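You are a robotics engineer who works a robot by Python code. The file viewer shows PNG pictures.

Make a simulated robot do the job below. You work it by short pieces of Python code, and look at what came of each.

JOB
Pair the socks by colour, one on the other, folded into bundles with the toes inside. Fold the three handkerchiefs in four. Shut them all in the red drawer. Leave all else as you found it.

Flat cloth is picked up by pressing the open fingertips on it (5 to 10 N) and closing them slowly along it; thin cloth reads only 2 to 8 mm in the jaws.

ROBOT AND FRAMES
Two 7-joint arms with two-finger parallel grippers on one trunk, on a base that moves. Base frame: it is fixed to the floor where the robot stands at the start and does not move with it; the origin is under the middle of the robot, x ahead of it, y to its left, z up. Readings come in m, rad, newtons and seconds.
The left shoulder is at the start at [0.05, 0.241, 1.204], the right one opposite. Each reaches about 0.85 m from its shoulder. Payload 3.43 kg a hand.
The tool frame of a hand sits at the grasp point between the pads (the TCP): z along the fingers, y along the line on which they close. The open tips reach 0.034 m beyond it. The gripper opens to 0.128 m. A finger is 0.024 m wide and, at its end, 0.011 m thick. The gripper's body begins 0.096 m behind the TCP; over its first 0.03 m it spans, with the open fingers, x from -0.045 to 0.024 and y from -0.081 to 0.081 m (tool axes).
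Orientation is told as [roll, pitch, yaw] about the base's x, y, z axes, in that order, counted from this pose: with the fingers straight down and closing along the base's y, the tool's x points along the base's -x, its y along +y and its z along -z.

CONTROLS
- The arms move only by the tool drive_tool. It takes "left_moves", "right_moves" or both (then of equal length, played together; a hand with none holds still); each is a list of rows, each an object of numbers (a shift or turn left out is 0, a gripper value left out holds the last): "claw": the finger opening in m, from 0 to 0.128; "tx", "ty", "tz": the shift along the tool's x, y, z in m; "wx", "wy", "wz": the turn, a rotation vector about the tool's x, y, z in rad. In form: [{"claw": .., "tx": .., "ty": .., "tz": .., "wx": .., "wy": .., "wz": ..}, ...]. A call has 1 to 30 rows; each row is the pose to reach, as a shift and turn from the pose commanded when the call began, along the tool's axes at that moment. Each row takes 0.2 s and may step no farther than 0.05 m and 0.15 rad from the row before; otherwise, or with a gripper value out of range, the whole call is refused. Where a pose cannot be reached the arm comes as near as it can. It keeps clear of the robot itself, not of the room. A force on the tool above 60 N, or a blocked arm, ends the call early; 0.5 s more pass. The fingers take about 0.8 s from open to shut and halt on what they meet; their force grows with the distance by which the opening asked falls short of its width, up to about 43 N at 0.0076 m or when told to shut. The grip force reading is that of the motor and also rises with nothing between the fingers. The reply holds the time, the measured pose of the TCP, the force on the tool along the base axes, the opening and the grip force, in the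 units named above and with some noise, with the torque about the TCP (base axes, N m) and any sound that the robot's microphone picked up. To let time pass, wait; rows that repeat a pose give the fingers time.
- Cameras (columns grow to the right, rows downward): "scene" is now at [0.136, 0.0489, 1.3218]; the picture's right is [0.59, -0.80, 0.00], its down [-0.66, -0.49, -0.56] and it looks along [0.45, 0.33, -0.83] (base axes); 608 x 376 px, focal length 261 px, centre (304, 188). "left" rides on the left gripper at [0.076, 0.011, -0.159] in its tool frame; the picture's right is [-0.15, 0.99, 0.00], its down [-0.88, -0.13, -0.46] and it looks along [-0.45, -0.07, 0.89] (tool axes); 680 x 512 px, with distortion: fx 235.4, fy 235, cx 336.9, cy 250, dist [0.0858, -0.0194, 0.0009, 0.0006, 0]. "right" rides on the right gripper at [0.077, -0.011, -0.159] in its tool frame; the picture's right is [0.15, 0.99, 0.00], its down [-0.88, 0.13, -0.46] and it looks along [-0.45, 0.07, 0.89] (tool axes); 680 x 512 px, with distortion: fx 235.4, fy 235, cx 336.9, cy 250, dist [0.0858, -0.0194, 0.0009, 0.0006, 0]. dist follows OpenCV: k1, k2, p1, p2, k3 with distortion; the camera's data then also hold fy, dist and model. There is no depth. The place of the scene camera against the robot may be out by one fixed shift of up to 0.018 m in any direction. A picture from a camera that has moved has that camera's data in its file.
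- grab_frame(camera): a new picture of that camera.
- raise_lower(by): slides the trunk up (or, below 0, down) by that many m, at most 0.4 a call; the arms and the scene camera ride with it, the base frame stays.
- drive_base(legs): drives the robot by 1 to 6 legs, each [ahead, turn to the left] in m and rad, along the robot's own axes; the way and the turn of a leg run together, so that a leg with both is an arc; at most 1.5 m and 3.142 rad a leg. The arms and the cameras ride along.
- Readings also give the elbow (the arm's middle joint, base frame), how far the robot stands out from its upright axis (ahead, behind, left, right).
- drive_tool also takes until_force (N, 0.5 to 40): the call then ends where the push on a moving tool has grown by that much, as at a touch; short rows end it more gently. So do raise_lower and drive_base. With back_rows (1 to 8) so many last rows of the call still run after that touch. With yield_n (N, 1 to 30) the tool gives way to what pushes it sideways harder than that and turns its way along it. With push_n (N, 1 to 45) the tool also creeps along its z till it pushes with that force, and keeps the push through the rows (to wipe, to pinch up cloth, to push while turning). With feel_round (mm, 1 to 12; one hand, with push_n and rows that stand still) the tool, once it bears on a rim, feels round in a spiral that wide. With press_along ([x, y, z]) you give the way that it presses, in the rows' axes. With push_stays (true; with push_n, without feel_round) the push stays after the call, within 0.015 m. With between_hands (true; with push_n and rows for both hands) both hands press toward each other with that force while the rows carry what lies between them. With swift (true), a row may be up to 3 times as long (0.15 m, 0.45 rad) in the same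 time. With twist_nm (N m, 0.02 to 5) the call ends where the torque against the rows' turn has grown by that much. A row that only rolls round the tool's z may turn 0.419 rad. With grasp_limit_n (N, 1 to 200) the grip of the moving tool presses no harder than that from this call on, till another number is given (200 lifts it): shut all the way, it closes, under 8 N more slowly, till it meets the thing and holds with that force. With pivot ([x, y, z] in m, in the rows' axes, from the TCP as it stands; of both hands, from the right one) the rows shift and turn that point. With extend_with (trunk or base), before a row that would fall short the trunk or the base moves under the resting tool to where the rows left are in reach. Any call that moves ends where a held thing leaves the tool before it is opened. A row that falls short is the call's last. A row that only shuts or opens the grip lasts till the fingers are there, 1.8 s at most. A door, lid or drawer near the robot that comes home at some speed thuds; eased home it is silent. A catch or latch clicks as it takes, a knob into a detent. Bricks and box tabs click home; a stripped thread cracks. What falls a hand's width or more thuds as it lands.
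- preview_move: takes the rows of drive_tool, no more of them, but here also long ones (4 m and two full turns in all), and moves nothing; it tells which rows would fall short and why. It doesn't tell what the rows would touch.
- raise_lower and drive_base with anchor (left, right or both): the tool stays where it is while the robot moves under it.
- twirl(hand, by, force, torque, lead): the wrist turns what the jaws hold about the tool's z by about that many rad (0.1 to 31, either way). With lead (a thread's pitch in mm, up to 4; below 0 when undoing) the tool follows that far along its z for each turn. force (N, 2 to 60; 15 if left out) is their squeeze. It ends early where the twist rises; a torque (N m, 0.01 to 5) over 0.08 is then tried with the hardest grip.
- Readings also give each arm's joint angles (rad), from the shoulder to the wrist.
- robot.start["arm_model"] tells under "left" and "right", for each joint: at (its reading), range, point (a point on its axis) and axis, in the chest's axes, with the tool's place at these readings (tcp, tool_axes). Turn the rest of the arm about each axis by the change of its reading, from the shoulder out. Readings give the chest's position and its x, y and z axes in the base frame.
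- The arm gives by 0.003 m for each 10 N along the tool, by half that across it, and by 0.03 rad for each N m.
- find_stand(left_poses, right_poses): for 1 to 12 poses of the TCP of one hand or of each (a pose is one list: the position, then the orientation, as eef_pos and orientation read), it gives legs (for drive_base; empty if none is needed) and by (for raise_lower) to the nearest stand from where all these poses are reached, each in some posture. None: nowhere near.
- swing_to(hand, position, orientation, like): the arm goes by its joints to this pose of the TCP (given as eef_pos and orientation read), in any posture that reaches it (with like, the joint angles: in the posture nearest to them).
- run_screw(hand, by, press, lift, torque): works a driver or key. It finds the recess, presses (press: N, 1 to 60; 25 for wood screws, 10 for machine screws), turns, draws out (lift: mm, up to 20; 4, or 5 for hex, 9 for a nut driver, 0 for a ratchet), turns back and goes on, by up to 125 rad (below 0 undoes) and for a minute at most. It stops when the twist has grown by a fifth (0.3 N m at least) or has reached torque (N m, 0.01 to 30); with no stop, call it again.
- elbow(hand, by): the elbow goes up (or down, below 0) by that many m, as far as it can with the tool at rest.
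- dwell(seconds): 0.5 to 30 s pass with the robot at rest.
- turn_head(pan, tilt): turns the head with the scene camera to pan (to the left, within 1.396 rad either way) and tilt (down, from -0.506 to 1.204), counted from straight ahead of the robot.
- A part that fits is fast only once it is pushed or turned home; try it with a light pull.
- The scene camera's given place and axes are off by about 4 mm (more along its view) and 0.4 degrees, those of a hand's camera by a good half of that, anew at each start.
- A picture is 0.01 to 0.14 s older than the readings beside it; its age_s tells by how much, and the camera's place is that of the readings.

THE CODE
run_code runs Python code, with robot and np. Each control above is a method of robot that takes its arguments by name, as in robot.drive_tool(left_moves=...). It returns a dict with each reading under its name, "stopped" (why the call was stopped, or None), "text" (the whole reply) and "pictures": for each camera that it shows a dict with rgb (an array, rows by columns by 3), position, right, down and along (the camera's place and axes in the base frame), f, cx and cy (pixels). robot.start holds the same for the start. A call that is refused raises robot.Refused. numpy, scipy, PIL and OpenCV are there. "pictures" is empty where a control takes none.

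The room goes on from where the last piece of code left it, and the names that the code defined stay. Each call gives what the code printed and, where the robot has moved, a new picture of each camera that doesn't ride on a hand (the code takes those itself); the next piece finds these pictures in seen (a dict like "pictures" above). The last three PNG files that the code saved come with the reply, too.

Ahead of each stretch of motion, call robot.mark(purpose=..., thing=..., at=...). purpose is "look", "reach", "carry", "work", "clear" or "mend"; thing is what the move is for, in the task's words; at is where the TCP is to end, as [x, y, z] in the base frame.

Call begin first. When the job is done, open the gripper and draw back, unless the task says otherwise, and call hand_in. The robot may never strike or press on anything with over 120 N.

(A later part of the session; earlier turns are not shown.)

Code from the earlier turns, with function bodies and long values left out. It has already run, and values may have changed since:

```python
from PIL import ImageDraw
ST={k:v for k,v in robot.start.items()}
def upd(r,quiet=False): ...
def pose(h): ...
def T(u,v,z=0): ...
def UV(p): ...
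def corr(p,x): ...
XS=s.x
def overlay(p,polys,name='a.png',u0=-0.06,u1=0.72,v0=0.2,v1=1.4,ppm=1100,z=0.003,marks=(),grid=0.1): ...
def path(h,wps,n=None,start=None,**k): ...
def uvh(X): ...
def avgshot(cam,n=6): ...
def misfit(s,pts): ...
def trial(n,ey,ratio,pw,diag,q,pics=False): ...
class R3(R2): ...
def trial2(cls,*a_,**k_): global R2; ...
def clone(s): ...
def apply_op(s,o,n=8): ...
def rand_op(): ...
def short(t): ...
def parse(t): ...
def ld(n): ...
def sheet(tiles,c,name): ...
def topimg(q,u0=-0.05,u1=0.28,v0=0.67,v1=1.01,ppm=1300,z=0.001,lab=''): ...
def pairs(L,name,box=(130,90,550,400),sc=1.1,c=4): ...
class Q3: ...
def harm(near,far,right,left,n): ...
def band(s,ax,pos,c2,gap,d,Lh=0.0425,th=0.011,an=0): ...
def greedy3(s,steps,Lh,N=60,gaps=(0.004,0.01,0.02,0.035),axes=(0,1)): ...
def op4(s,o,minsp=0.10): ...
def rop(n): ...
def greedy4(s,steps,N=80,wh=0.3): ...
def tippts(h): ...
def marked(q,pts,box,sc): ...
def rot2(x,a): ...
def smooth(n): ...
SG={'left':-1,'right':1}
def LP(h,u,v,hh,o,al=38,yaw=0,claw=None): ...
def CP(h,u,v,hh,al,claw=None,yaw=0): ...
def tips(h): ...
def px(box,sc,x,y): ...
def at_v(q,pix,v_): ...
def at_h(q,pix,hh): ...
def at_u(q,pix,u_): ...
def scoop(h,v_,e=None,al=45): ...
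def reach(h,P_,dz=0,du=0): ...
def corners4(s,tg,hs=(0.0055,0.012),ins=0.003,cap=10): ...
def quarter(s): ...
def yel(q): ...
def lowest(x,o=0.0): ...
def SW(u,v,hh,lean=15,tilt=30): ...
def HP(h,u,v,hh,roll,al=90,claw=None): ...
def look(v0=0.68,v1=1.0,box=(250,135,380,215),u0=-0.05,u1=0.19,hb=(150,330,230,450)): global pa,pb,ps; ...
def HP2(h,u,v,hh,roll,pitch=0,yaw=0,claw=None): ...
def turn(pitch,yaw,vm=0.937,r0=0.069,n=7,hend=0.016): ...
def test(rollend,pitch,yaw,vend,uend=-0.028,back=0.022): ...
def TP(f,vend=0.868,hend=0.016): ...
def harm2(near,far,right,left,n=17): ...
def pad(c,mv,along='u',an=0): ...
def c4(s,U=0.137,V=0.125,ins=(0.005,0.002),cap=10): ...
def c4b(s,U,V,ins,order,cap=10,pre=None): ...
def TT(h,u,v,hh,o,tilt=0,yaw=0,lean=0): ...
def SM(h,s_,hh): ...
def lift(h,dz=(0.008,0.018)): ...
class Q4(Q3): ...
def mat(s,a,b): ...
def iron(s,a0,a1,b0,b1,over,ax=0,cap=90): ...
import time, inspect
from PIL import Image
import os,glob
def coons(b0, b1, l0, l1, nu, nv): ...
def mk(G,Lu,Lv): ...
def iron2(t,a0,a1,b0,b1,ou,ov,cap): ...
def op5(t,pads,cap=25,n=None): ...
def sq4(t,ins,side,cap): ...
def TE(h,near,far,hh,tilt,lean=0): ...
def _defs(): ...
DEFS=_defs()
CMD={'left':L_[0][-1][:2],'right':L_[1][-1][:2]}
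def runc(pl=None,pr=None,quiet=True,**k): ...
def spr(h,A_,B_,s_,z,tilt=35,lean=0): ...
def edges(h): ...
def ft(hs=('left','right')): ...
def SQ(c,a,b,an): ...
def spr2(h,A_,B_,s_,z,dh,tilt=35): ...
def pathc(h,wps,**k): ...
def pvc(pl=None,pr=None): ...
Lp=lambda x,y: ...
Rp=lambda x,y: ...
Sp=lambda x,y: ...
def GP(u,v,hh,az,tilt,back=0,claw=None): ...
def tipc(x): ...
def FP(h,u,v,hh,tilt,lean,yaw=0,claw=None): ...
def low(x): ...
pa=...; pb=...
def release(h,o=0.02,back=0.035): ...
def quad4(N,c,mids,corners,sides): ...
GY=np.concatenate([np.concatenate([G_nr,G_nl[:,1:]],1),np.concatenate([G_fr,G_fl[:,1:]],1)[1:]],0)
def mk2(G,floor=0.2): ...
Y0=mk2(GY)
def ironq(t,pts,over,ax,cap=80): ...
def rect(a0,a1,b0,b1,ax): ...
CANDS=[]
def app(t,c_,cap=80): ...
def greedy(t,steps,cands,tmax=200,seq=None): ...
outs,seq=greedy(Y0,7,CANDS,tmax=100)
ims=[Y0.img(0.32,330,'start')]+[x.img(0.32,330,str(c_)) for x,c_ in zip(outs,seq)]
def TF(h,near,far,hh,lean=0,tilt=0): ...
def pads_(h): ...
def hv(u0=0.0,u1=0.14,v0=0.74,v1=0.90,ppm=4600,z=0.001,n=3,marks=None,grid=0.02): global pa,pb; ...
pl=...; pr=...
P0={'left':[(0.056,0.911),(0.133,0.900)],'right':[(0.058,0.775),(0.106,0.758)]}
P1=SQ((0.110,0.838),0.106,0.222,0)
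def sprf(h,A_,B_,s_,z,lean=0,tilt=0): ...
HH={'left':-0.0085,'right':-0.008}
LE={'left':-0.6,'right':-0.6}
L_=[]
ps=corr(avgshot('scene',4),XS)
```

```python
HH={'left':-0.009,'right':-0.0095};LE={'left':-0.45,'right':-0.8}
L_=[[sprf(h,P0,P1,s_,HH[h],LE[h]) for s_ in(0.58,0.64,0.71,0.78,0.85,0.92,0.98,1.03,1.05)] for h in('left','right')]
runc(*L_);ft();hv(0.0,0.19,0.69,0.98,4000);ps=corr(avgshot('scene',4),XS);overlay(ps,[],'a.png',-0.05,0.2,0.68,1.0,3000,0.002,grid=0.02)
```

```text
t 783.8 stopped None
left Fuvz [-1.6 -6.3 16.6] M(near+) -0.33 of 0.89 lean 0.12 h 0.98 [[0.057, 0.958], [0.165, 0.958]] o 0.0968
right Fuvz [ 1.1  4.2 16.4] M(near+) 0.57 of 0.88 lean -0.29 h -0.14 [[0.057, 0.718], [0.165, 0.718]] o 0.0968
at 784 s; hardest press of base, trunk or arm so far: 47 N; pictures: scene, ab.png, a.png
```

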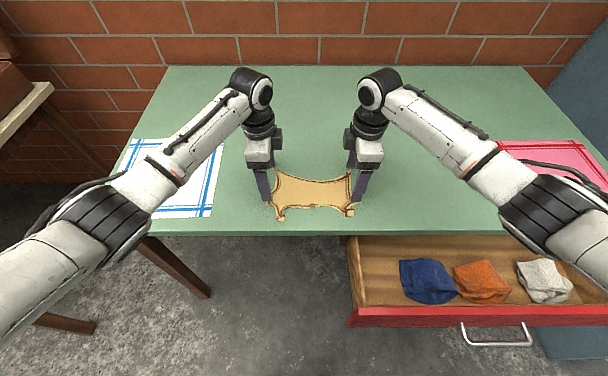

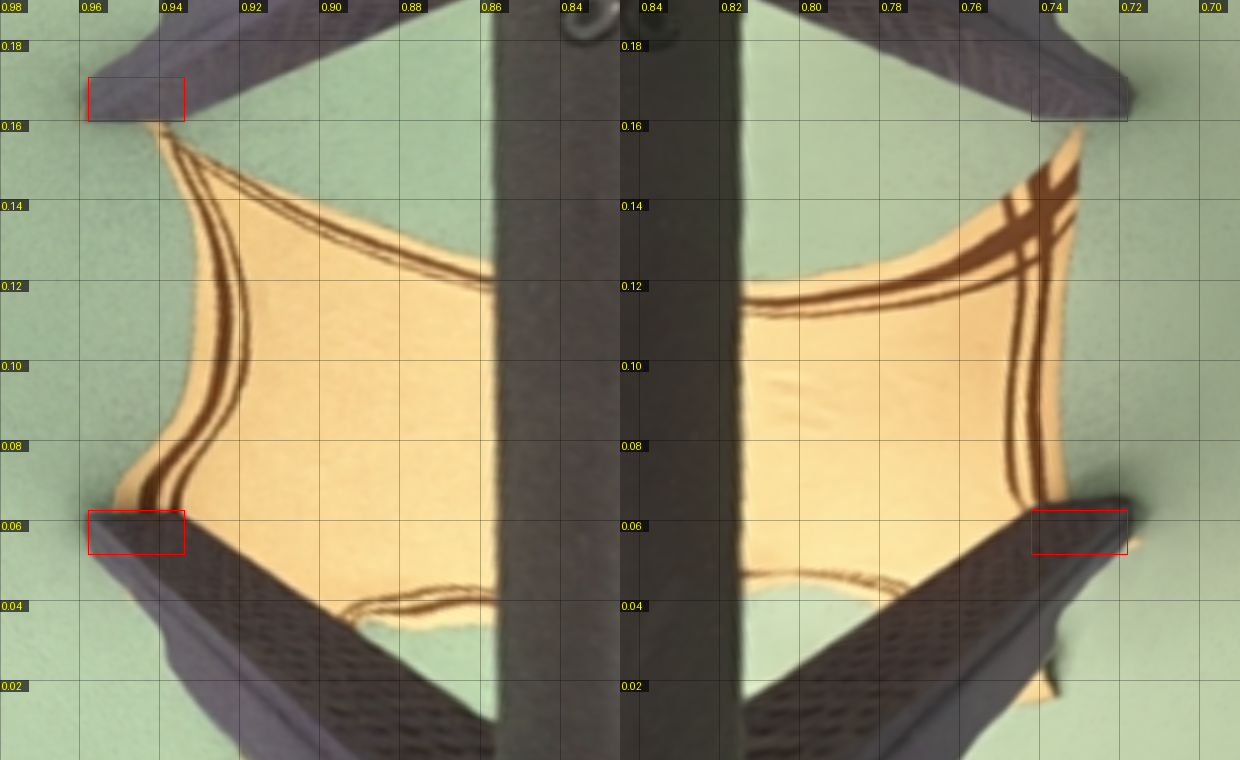

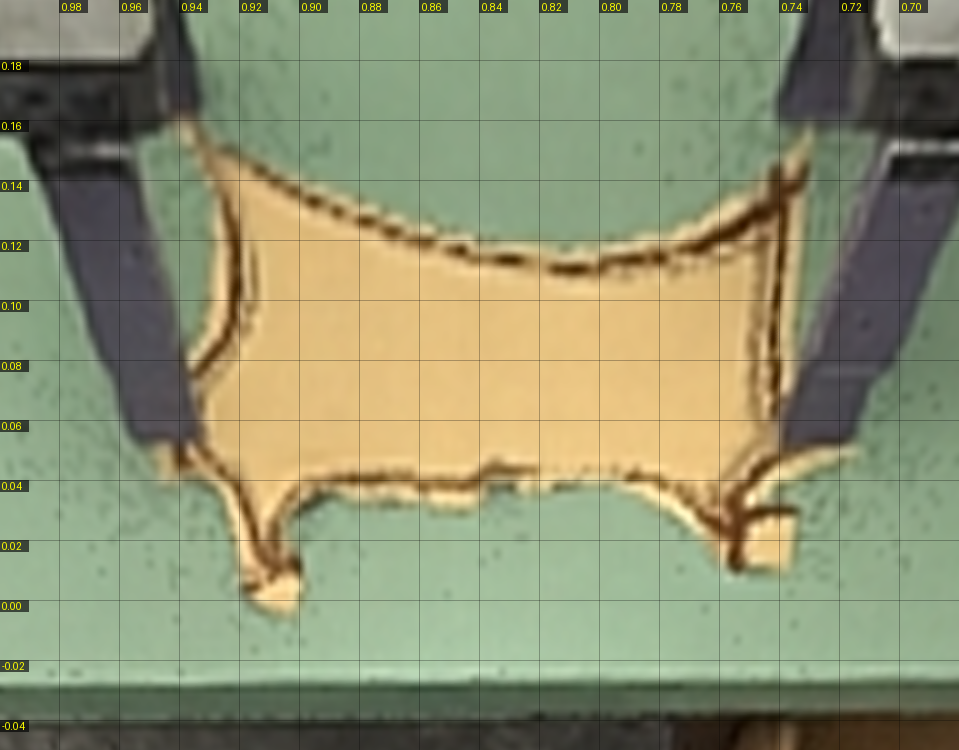

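```python
pa0=avgshot('left',6);pb0=avgshot('right',6);ps0=corr(avgshot('scene',8),XS)
upd(robot.dwell(seconds=12),True);ft()
pa=avgshot('left',6);pb=avgshot('right',6);ps=corr(avgshot('scene',8),XS)
o=[]
for a_,b_,bx in((pa0,pa,(230,150,450,330)),(pb0,pb,(230,150,450,330))):
    A_=a_['rgb'][bx[1]:bx[3],bx[0]:bx[2]].astype(float).mean(2);B_=b_['rgb'][bx[1]:bx[3],bx[0]:bx[2]].astype(float).mean(2);o.append(np.dstack([A_,B_,B_]).astype(np.uint8))
im=Image.fromarray(np.hstack(o));im.resize((im.width*3,im.height*3),Image.BICUBIC).save('d.png')
```

```text
left Fuvz [-1.7 -6.1 16.5] M(near+) -0.29 of 0.89 lean 0.12 h 0.98 [[0.057, 0.958], [0.165, 0.958]] o 0.0968
right Fuvz [ 1.2  4.2 16.3] M(near+) 0.55 of 0.88 lean -0.29 h -0.14 [[0.057, 0.718], [0.165, 0.718]] o 0.0968
at 796 s; hardest press of base, trunk or arm so far: 47 N; pictures: scene, d.png
```

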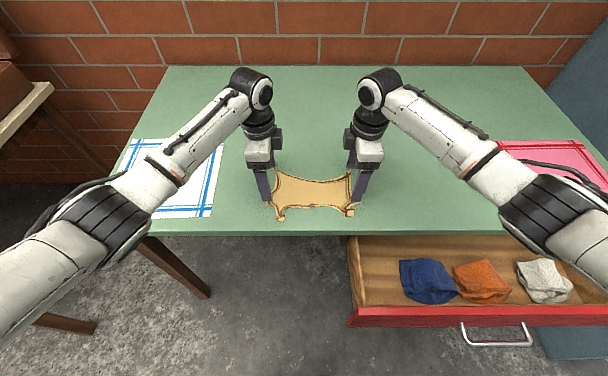

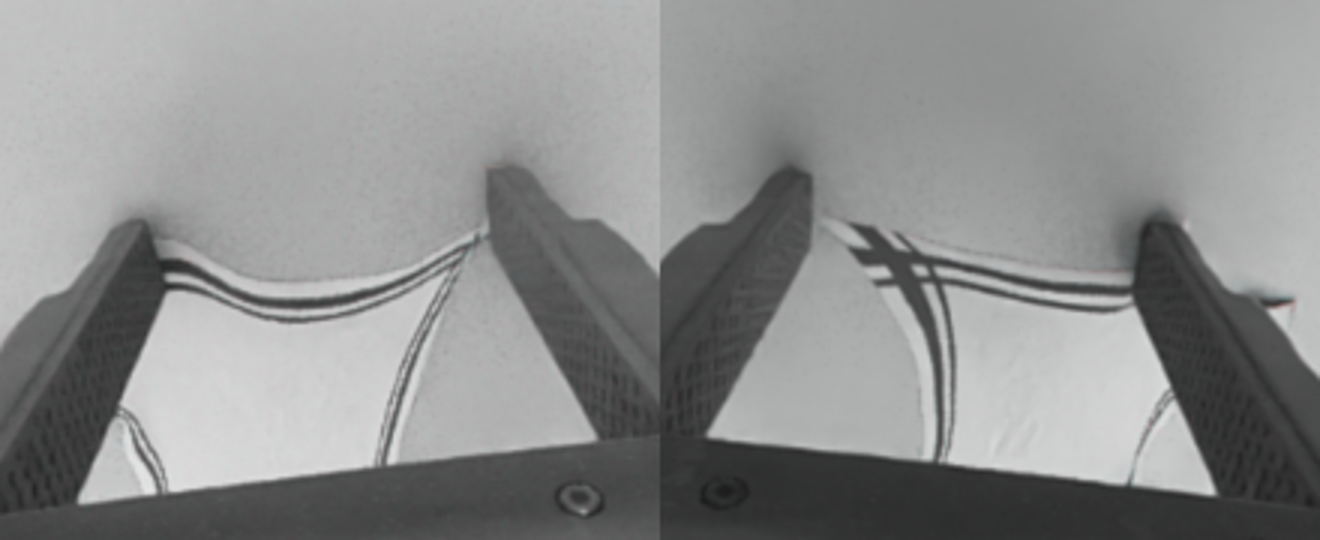

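```python
def warp(G,aR,aL):
    """material coordinate of the mid row is aR on the right, aL on the left"""
    nu,nv=G.shape[:2];out=np.zeros((23,23,2))
    for j,b in enumerate(np.linspace(0,1,23)):
        am=aR+(aL-aR)*b
        for i,a in enumerate(np.linspace(0,1,23)):
            x=np.interp(a,[0,am,1],[0,0.5,1])*(nu-1);y=b*(nv-1);i0=min(int(x),nu-2);j0=min(int(y),nv-2);x-=i0;y-=j0
            out[i,j]=G[i0,j0]*(1-x)*(1-y)+G[i0+1,j0]*x*(1-y)+G[i0,j0+1]*(1-x)*y+G[i0+1,j0+1]*x*y
    return out
def mk3(G,ey=0.03,ratio=25,floor=0.2,diag='alt',km=4.0):
    t=Q4(G,0.265,0.265,ey=ey,ratio=ratio,floor=floor,diag=diag);t.kmax=km
    for k_ in range(3): t.step(np.zeros(0,int),np.zeros((0,2)),iso=0.02,its=3)
    return t
def op6(t,A_,B_,cap=60,rel=True,n=None):
    """A_,B_: dicts of pad centres"""
    a=np.array(A_['left']+A_['right'],float);b=np.array(B_['left']+B_['right'],float);n=n or max(4,int(np.linalg.norm(b-a,axis=1).max()/0.002))
    for i in range(n):
        c=a+(b-a)*i/n;idx=[];D=[];C=[]
        for k_ in range(4):
            d=c[k_|1]-c[k_&2];d/=np.linalg.norm(d);x=t.X-c[k_];q=np.maximum(abs(x@d)-0.0055,abs(x@[-d[1],d[0]])-0.012);ii=np.where(q<=0.001)[0]
            if not len(ii) and q.min()<0.005: ii=np.array([q.argmin()])
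            idx+=list(ii);D+=[(b[k_]-a[k_])/n]*len(ii);C+=[cap/max(1,len(ii))]*len(ii)
        if not idx: break
        t.step(np.array(idx),np.array(D),np.array(C))
    if rel:
        for k_ in range(8): t.step(np.zeros(0,int),np.zeros((0,2)),iso=0.02,its=3)
GW=warp(GY,0.58,0.47);Pe={'left':[(0.057,0.946),(0.165,0.946)],'right':[(0.057,0.730),(0.165,0.730)]}
obs=[(0.16,0.942),(0.14,0.91),(0.125,0.857),(0.12,0.81),(0.126,0.775),(0.158,0.73),(0.10,0.735),(0.062,0.733),(0.05,0.716),(0.03,0.735),(0.012,0.735),(0.01,0.756),(0.038,0.79),(0.038,0.83),(0.031,0.87),(0.03,0.898),(-0.004,0.903),(0.005,0.92),(0.035,0.925),(0.045,0.948),(0.066,0.951),(0.09,0.933),(0.13,0.93)]
def show(t,polys=(),lab='',c=(0.08,0.838),W_=0.3,px_=360):
    im=Image.new('RGB',(px_,px_),'white');d=ImageDraw.Draw(im);g=lambda q:((c[1]-q[1])/W_*px_+px_/2,(c[0]-q[0])/W_*px_+px_/2);G=t.G()
    for i in range(t.nu): d.line([g(q) for q in G[i]],fill='black')
    for j in range(t.nv): d.line([g(q) for q in G[:,j]],fill='black')
    for P_ in polys: d.line([g(q) for q in list(P_)+[P_[0]]],fill='red',width=2)
    d.text((2,2),'%s A%.2f H%.2f'%(lab,t.area()/t.A0,t.hull()/t.A0),fill='red');return np.array(im)
def grid_(ims,k=4):
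    ims=list(ims)
    while len(ims)%k: ims.append(ims[0]*0+255)
    Image.fromarray(np.concatenate([np.concatenate(ims[i:i+k],1) for i in range(0,len(ims),k)],0)).save('sim.png')
ims=[]
for kw in(dict(),dict(floor=0.1),dict(diag='both',floor=0.15),dict(diag='d1',floor=0.15),dict(ratio=8,floor=0.15),dict(ratio=100,floor=0.15),dict(ey=0.06,floor=0.15,km=1.0),dict(ey=0.015,floor=0.15)):
    t=mk3(GW,**kw);op6(t,P0,Pe,rel=False);ims.append(show(t,[obs],str(kw)))
grid_(ims)
```

```text
at 796 s; hardest press of base, trunk or arm so far: 47 N; pictures: sim.png
```

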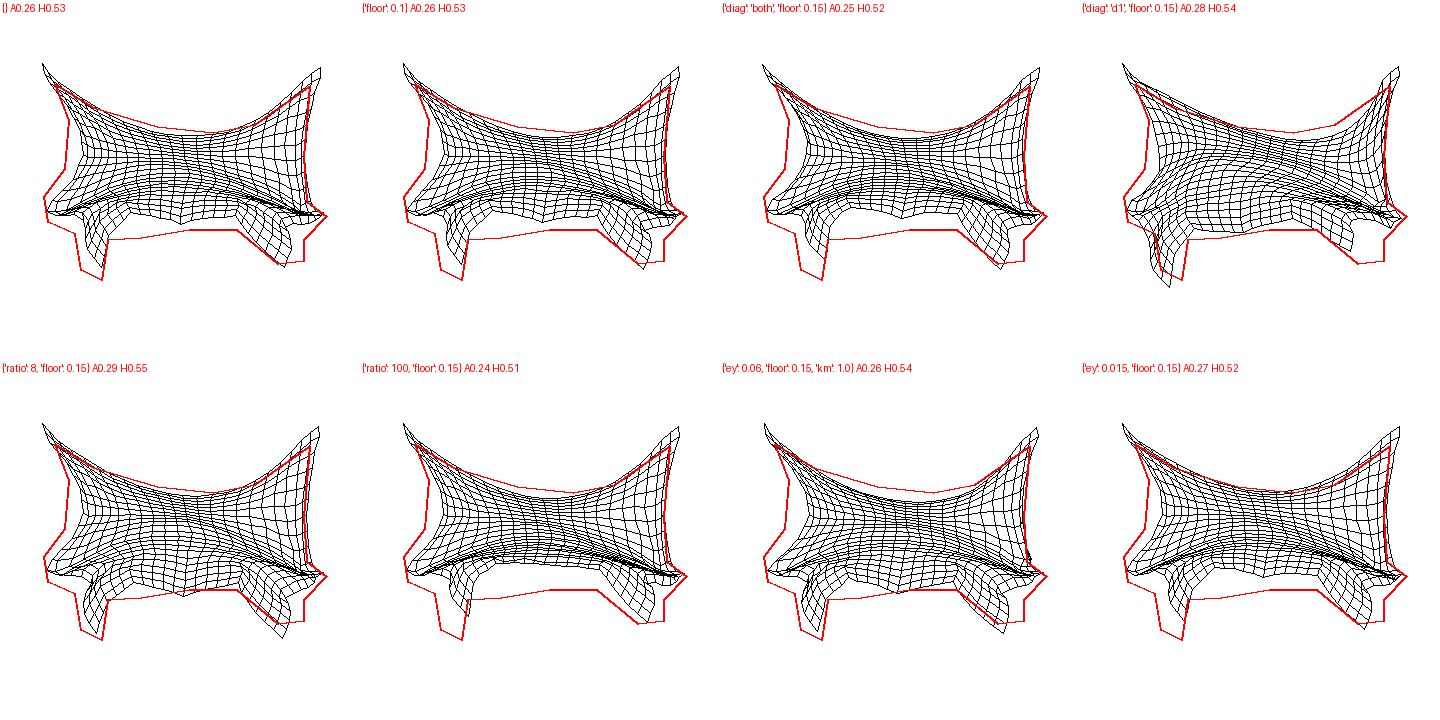

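```python
Y1=mk3(GW,ratio=10,floor=0.15);op6(Y1,P0,{'left':Pe['left'],'right':[(0.057,0.730),(0.158,0.733)]},rel=False)
Pa={'left':[(0.057,0.946),(0.165,0.946)],'right':[(0.057,0.730),(0.139,0.743)]};ims=[];keep={}
for cap in(30,60):
    for V_ in(0.24,0.255,0.27,0.285):
        t=Y1.copy();Pb={'left':[(0.052,0.838+V_/2),(0.172,0.838+V_/2)],'right':[(0.06,0.838-V_/2),(0.148,0.838-V_/2+0.012)]};op6(t,Pa,Pb,cap);keep[cap,V_]=t;ims.append(show(t,[],'cap%d V%.3f'%(cap,V_),W_=0.33))
for V_ in(0.24,0.255,0.27,0.285):
    t=keep[60,0.27].copy();A_={'left':[mat(t,0.07,0.93),mat(t,0.47,0.95)],'right':[mat(t,0.07,0.07),mat(t,0.55,0.05)]};B_=SQ((0.04,0.838),0.12,V_,0);op6(t,A_,B_,60);ims.append(show(t,[],'near V%.3f'%V_,W_=0.33,c=(0.09,0.838)))
grid_(ims)
```

```text
at 796 s; hardest press of base, trunk or arm so far: 47 N; pictures: sim.png
```

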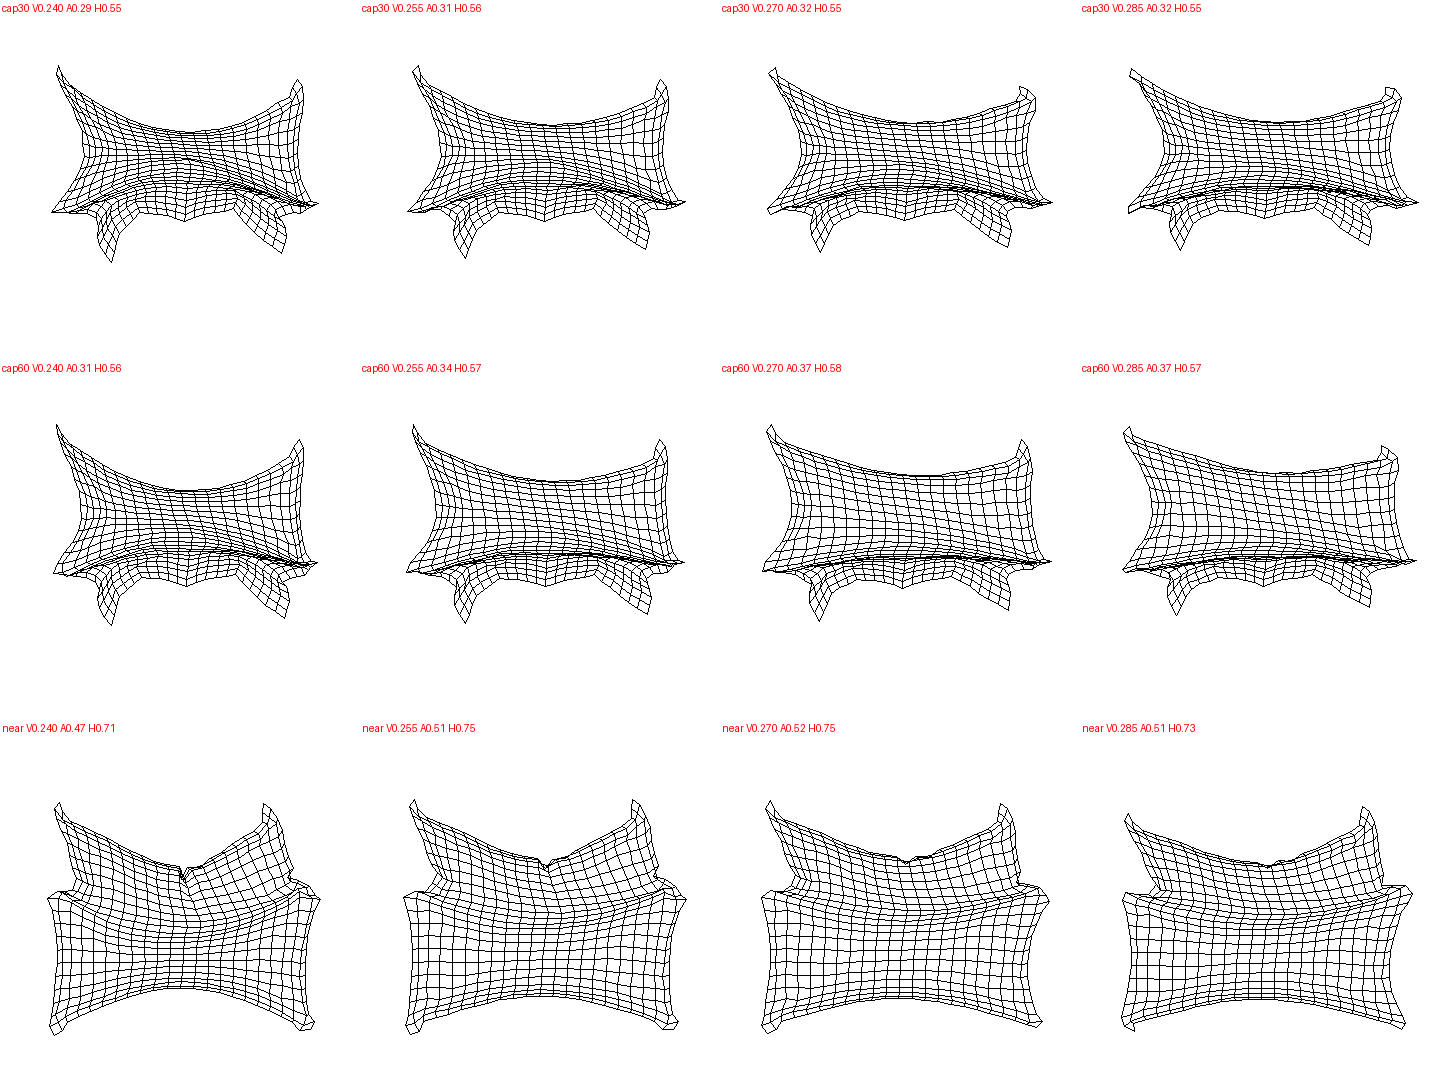

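```python
Pk={h:[tuple(x) for x in (np.array(P0[h])+(np.array(P1[h])-np.array(P0[h]))*1.05)] for h in P0};print(np.round(Pk['left'],3),np.round(Pk['right'],3),pads_('right'))
Pa={'left':Pk['left'],'right':[(0.057,0.728),(0.138,0.741)]}
def piv(h,A_,B_,s_,z,lean):
    a,b=np.array(A_[h]),np.array(B_[h]);q=a+(b-a)*s_;return TF(h,*q,z+np.radians(lean)*np.linalg.norm(q[1]-q[0])/2*(lean>0),lean)
pr=[piv('right',Pk,Pa,s_,z,l_) for s_,z,l_ in((0,-0.006,2),(0,-0.004,5),(0.2,-0.004,6),(0.55,-0.004,6),(0.9,-0.004,6),(1,-0.004,5.5),(1,-0.004,5),(1,-0.006,2),(1,-0.009,-0.8),(1,-0.011,-1.0))]
pl=[sprf('left',Pk,Pa,0,z,-0.45) for z in[-0.009]*8+[-0.011,-0.012]]
Pb={'left':[(0.052,0.965),(0.171,0.966)],'right':[(0.056,0.708),(0.141,0.716)]}
HH={'left':-0.012,'right':-0.012};LE={'left':-0.45,'right':-1.0}
for s_ in(0.05,0.2,0.4,0.6,0.8,0.95,1):
    pl.append(sprf('left',Pa,Pb,s_,HH['left'],LE['left']));pr.append(sprf('right',Pa,Pb,s_,HH['right'],LE['right']))
runc(pl,pr);ft();hv(0.0,0.19,0.68,0.99,3800);ps=corr(avgshot('scene',4),XS);overlay(ps,[],'a.png',-0.05,0.2,0.68,1.0,3000,0.002,grid=0.02)
```

```text
[[0.057 0.951]
 [0.164 0.951]] [[0.057 0.725]
 [0.166 0.725]] [[ 0.057  0.73   0.   ]
 [ 0.165  0.73  -0.   ]]
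t 799.9 stopped None
left Fuvz [-0.3 -7.4 21.2] M(near+) -0.06 of 1.25 lean 0.12 h 0.88 [[0.053, 0.97], [0.172, 0.971]] o 0.1073
right Fuvz [-0.6  5.  19.3] M(near+) -0.51 of 0.80 lean 0.00 h -0.32 [[0.06, 0.701], [0.142, 0.709]] o 0.0716
at 800 s; hardest press of base, trunk or arm so far: 47 N; pictures: scene, ab.png, a.png
```

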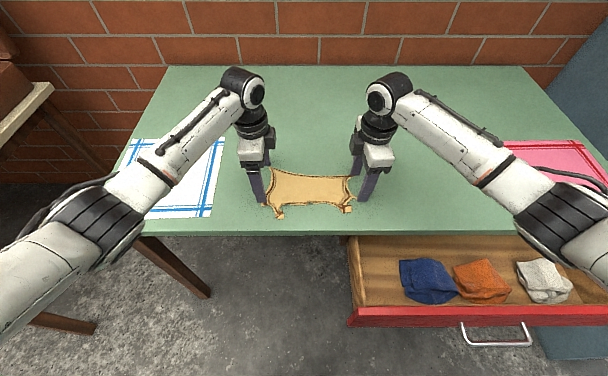

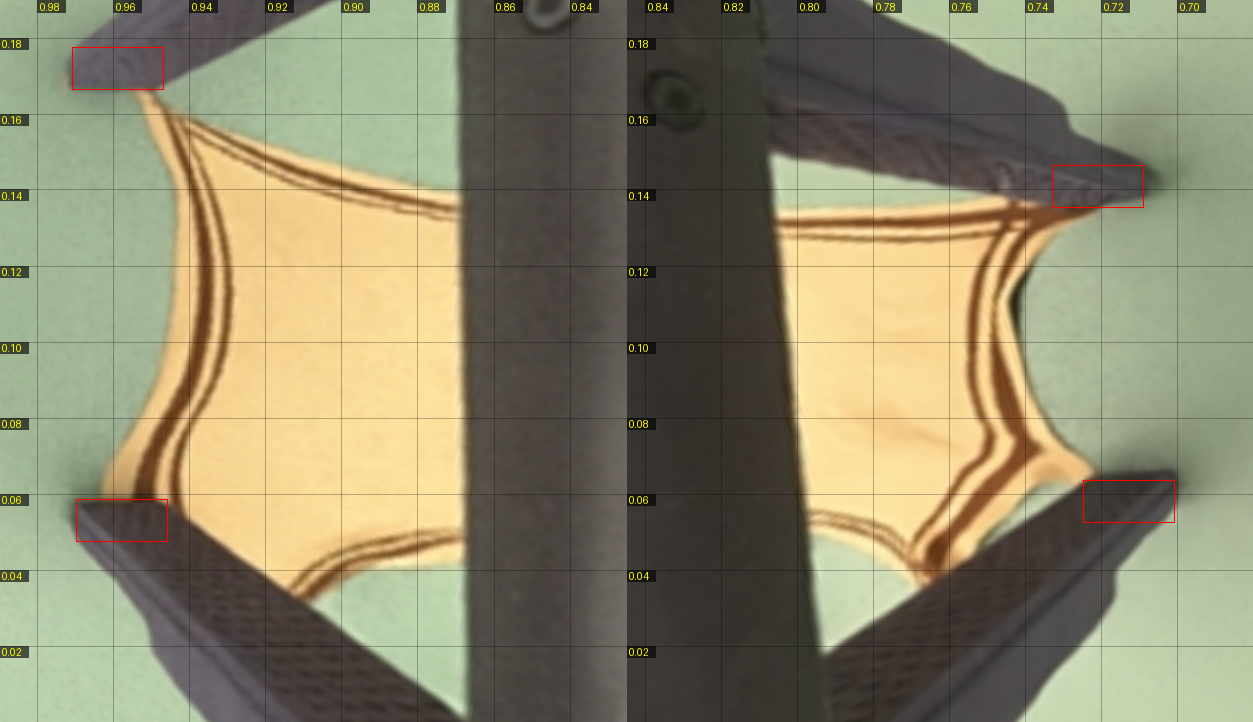

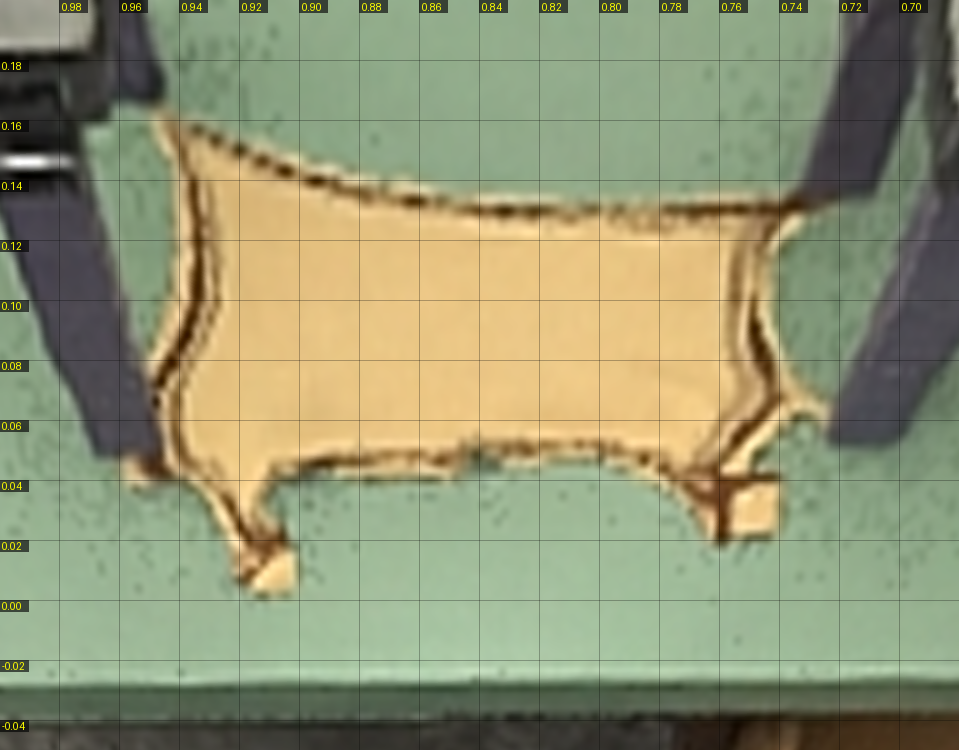

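```python
Pr={'left':[(0.054,0.954),(0.169,0.954)],'right':[(0.060,0.717),(0.141,0.724)]}
P0={'left':[(0.012,0.912),(0.056,0.945)],'right':[(0.034,0.756),(0.074,0.748)]}
Ph={'left':[(-0.005,0.905),(0.075,0.955)],'right':[(0.015,0.757),(0.095,0.745)]}
L_=[]
for h in('left','right'):
    x=[sprf(h,Pb,Pr,s_,z,LE[h]) for s_,z in((0.4,-0.011),(0.8,-0.009),(1,-0.005),(1,0.0),(1,0.007),(1,0.016))]
    x+=path(h,[TF(h,*Ph[h],0.028)],start=x[-1][:2],n=7,claw0=x[-1][2]);L_.append(x)
n=max(map(len,L_));L_=[x+[x[-1]]*(n-len(x)) for x in L_]
robot.mark(purpose='mend',thing='yellow handkerchief: smooth its near half',at=[float(x) for x in TF('left',*P0['left'],0)[0]])
runc(*L_);hv(-0.02,0.17,0.70,0.98,4200,marks=P0['left']+P0['right']);ps=corr(avgshot('scene',4),XS);overlay(ps,[],'a.png',-0.05,0.2,0.68,1.0,3000,0.002,grid=0.02)
```

```text
t 803.2 stopped None
at 803 s; hardest press of base, trunk or arm so far: 47 N; pictures: scene, ab.png, a.png
```

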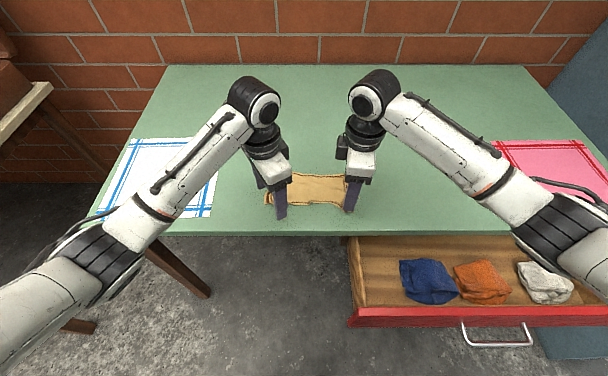

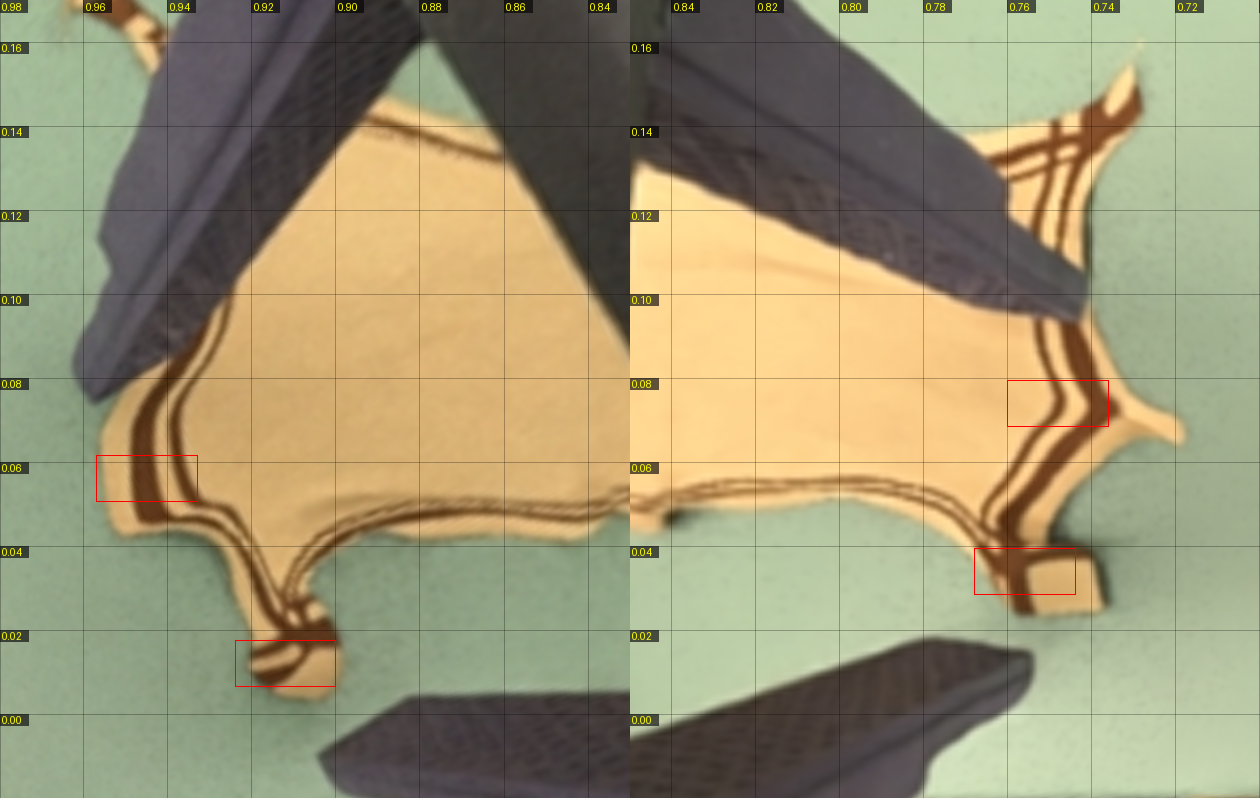

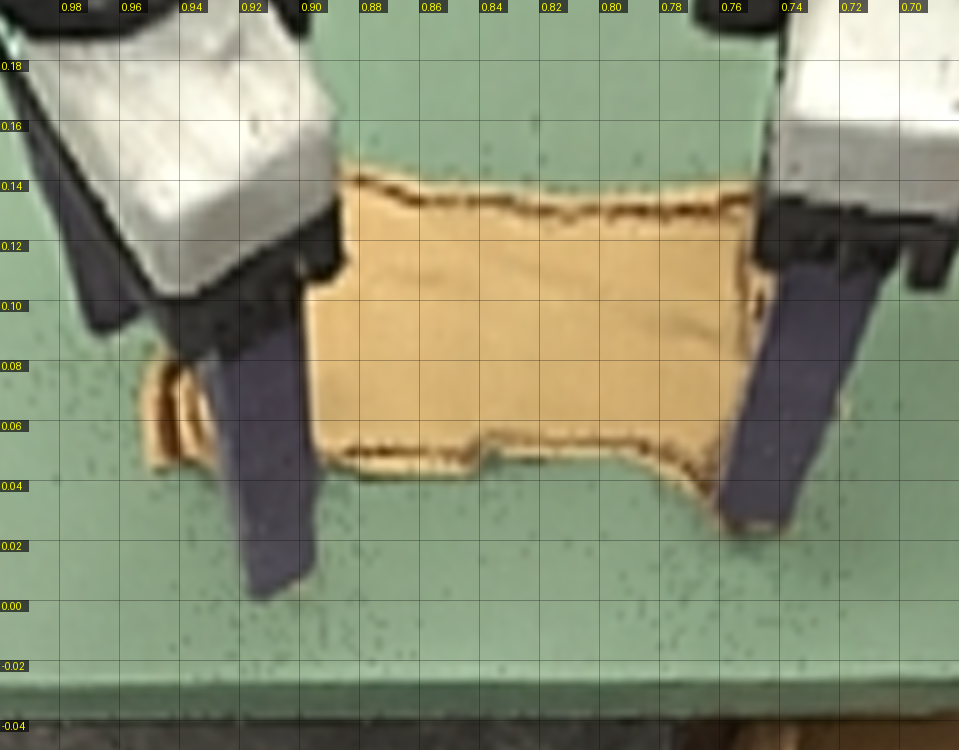

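```python
P0={'left':[(0.018,0.910),(0.081,0.941)],'right':[(0.036,0.756),(0.076,0.745)]}
P1={'left':[(0.002,0.968),(0.110,0.964)],'right':[(-0.004,0.722),(0.116,0.728)]}
HH={'left':-0.012,'right':-0.012};LE={'left':-0.2,'right':-0.35}
L_=[]
for h in('left','right'):
    x=path(h,[sprf(h,P0,P1,0,0.012,LE[h])],start=CMD[h],n=4)+[sprf(h,P0,P1,0,z,LE[h]) for z in(0.006,0.001,-0.004,-0.009,HH[h])]
    x+=[sprf(h,P0,P1,s_,HH[h],LE[h]) for s_ in(0.01,0.05,0.11,0.17,0.23,0.29,0.35,0.39,0.4)];L_.append(x)
runc(*L_);ft();hv(-0.02,0.17,0.69,0.99,4000);ps=corr(avgshot('scene',4),XS);overlay(ps,[],'a.png',-0.05,0.2,0.68,1.0,3000,0.002,grid=0.02)
```

```text
t 806.9 stopped None
left Fuvz [-1.7 -6.4 22.5] M(near+) -0.16 of 0.91 lean -0.11 h 0.87 [[0.01, 0.94], [0.09, 0.956]] o 0.0702
right Fuvz [ 4.2  5.  23.2] M(near+) 1.10 of 0.83 lean -0.12 h 0.20 [[0.02, 0.735], [0.092, 0.731]] o 0.0608
at 807 s; hardest press of base, trunk or arm so far: 47 N; pictures: scene, ab.png, a.png
```

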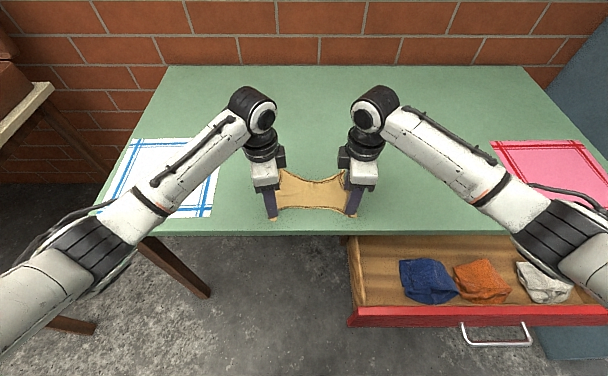

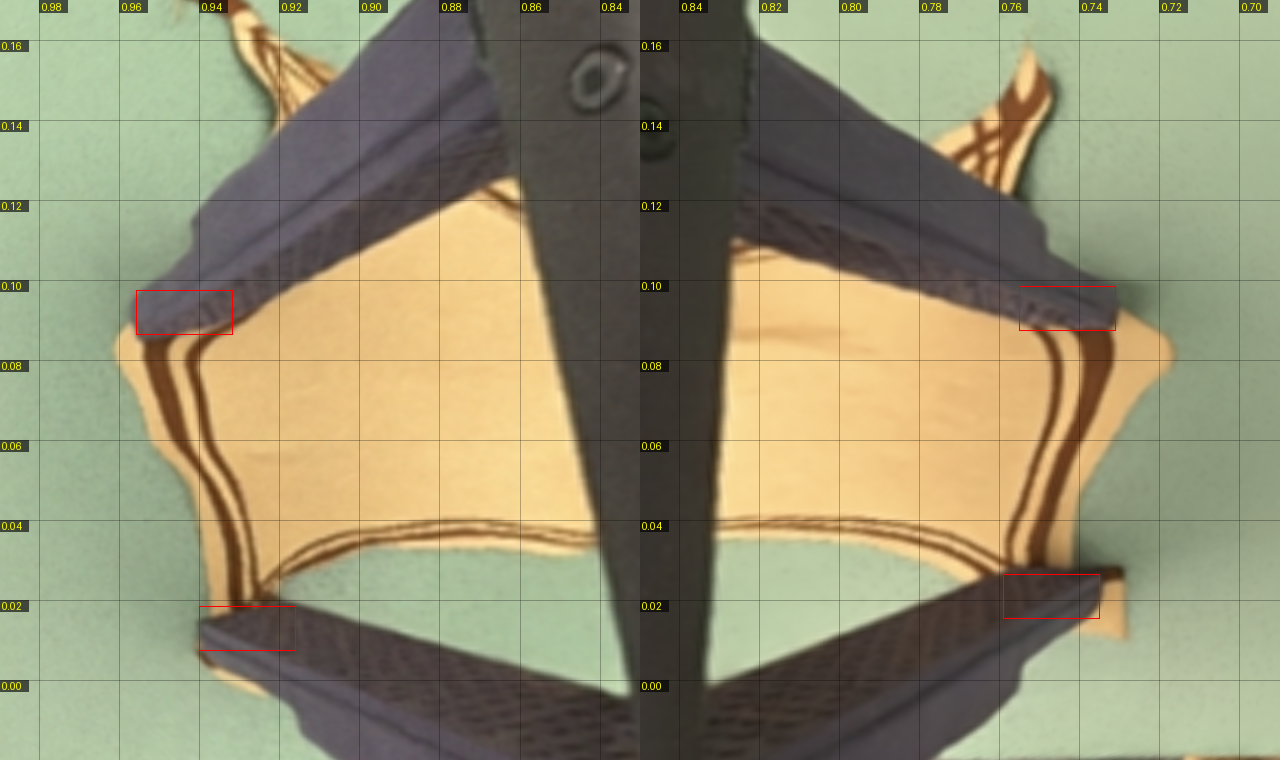

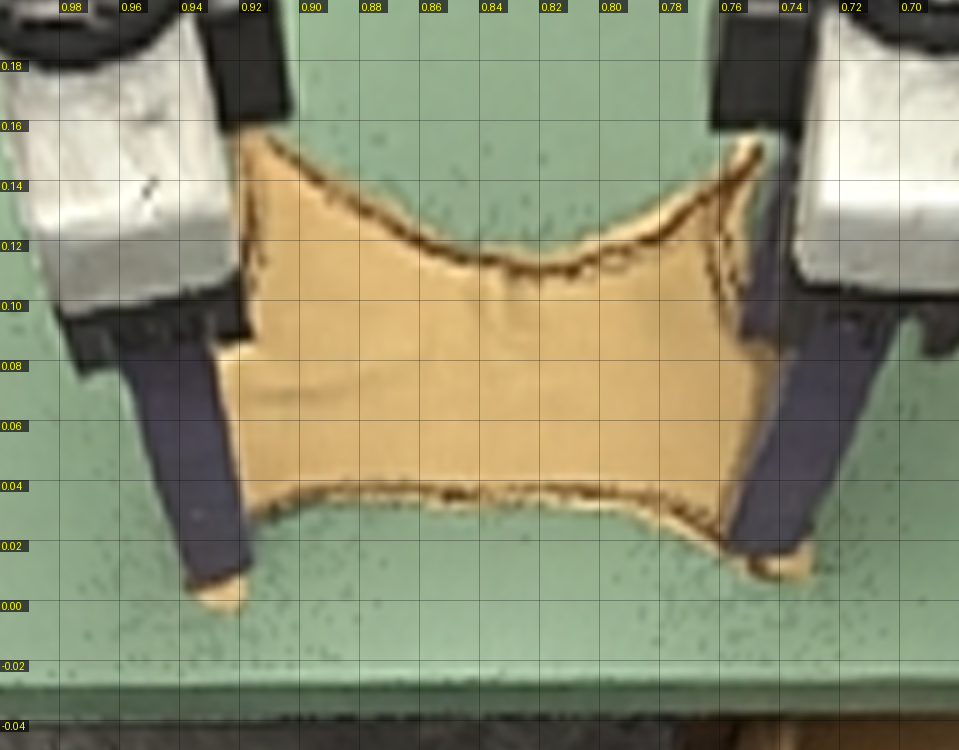

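```python
Pk={h:[tuple(x) for x in (np.array(P0[h])+(np.array(P1[h])-np.array(P0[h]))*0.4)] for h in P0}
P1={'left':[(0.008,0.958),(0.104,0.958)],'right':[(0.007,0.728),(0.111,0.731)]}
HH={'left':-0.013,'right':-0.013};LE={'left':-0.2,'right':-0.9}
L_=[[sprf(h,Pk,P1,s_,HH[h],LE[h]) for s_ in(0,0.05,0.18,0.32,0.46,0.6,0.74,0.88,0.97,1)] for h in('left','right')]
runc(*L_);ft();hv(-0.02,0.17,0.69,0.99,4000);ps=corr(avgshot('scene',4),XS);overlay(ps,[],'a.png',-0.05,0.2,0.68,1.0,3000,0.002,grid=0.02)
```

```text
t 810.0 stopped None
left Fuvz [ 0.3 -5.9 22.9] M(near+) 0.36 of 1.07 lean -0.23 h 0.73 [[0.01, 0.964], [0.103, 0.965]] o 0.0824
right Fuvz [-2.1  6.1 23.1] M(near+) 0.20 of 1.18 lean -0.12 h 0.20 [[0.009, 0.722], [0.111, 0.725]] o 0.0914
at 810 s; hardest press of base, trunk or arm so far: 47 N; pictures: scene, ab.png, a.png
```

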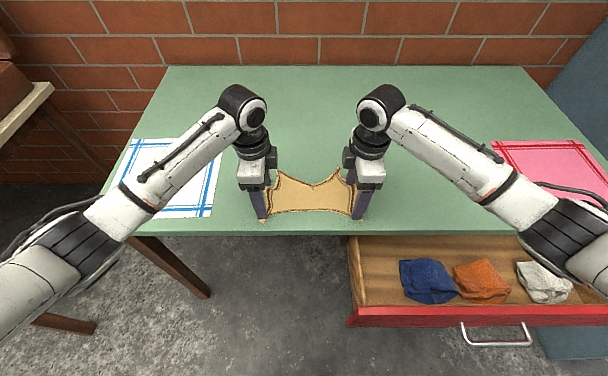

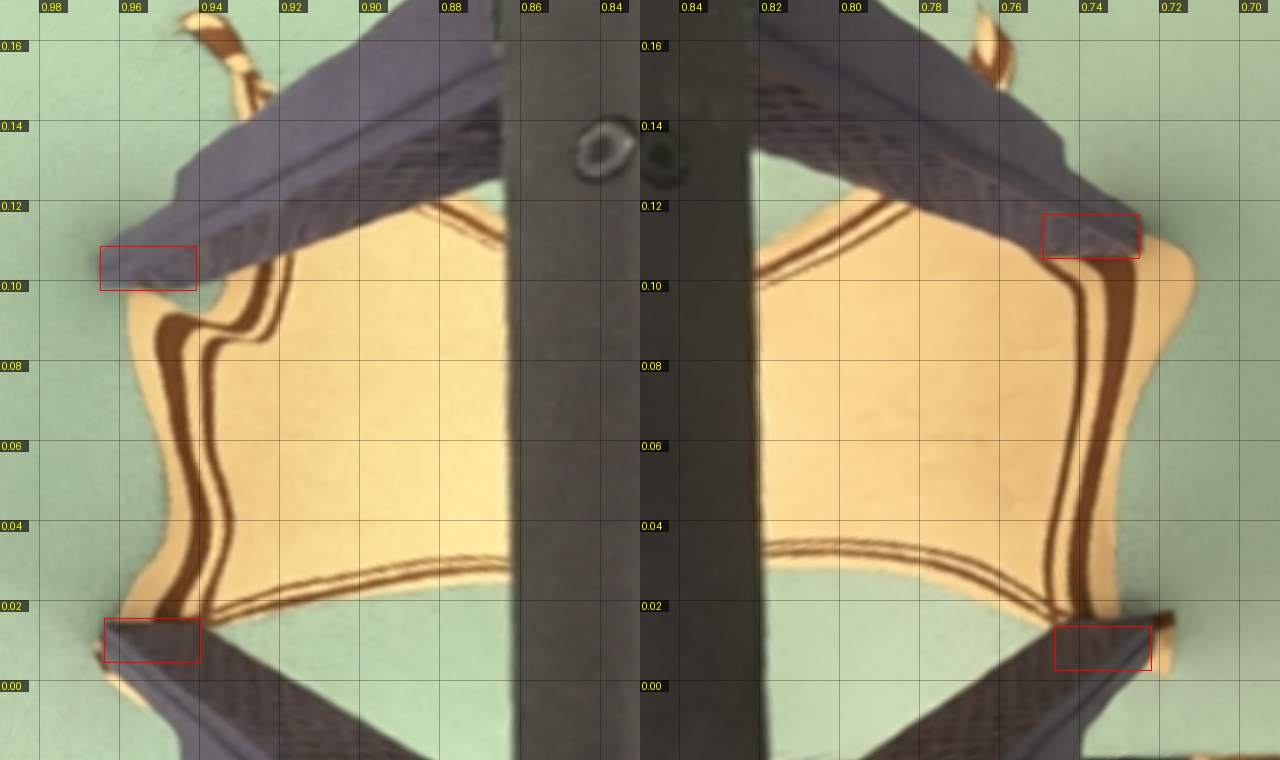

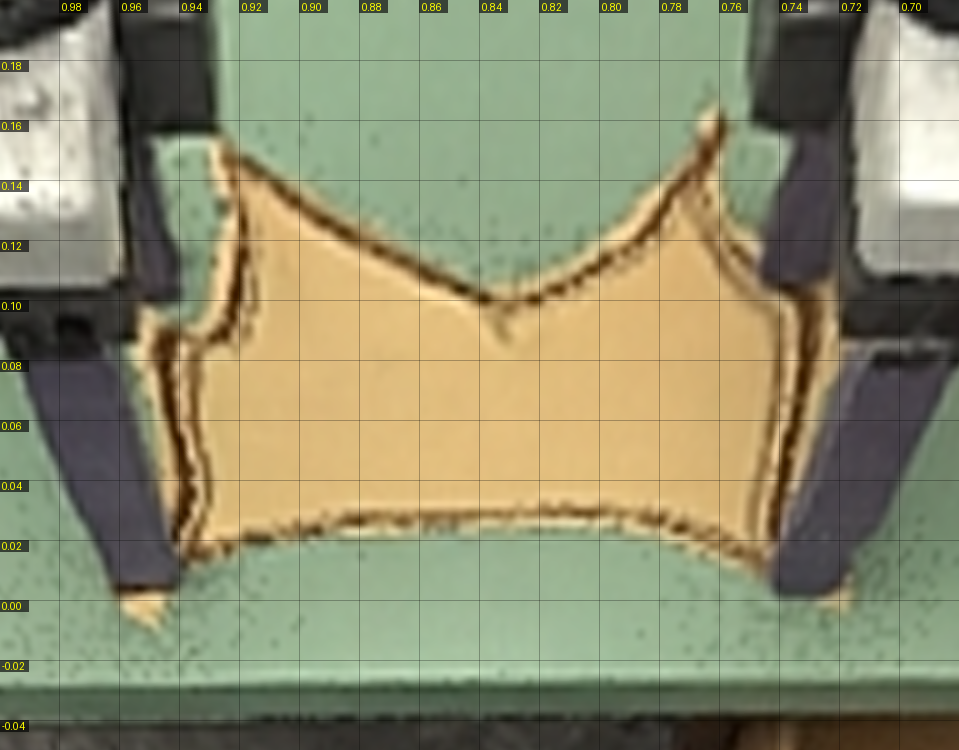

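```python
Pk={h:[tuple(x[:2]) for x in pads_(h)] for h in P0};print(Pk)
Pa={'left':[(0.010,0.951),(0.146,0.928)],'right':[(0.009,0.735),(0.143,0.765)]}
L_=[]
for h in('left','right'):
    x=[sprf(h,P1,Pk,s_,z,l_) for s_,z,l_ in((0.6,-0.010,0),(1,-0.006,0.5))]
    x+=[piv(h,Pk,Pa,s_,z,l_) for s_,z,l_ in((0,-0.003,3),(0,-0.003,6),(0.12,-0.003,6),(0.36,-0.003,6),(0.62,-0.003,5.5),(0.87,-0.003,5),(1,-0.003,5),(1,-0.003,5))];L_.append(x)
runc(*L_);ft();hv(-0.02,0.19,0.69,0.99,3800);ps=corr(avgshot('scene',4),XS);overlay(ps,[],'a.png',-0.05,0.2,0.68,1.0,3000,0.002,grid=0.02)
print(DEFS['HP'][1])
```

```text
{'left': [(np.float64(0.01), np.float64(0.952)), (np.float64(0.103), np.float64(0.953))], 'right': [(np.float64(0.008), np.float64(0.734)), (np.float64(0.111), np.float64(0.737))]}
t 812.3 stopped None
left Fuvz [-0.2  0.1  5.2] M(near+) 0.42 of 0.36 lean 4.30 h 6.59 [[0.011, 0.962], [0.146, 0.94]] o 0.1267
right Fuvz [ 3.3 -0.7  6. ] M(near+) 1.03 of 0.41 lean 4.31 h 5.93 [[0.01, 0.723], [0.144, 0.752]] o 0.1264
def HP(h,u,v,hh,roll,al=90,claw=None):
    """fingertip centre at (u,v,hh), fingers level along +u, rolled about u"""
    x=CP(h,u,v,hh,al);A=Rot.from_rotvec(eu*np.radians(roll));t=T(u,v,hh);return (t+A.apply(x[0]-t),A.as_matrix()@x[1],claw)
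at 812 s; hardest press of base, trunk or arm so far: 47 N; pictures: scene, ab.png, a.png
```

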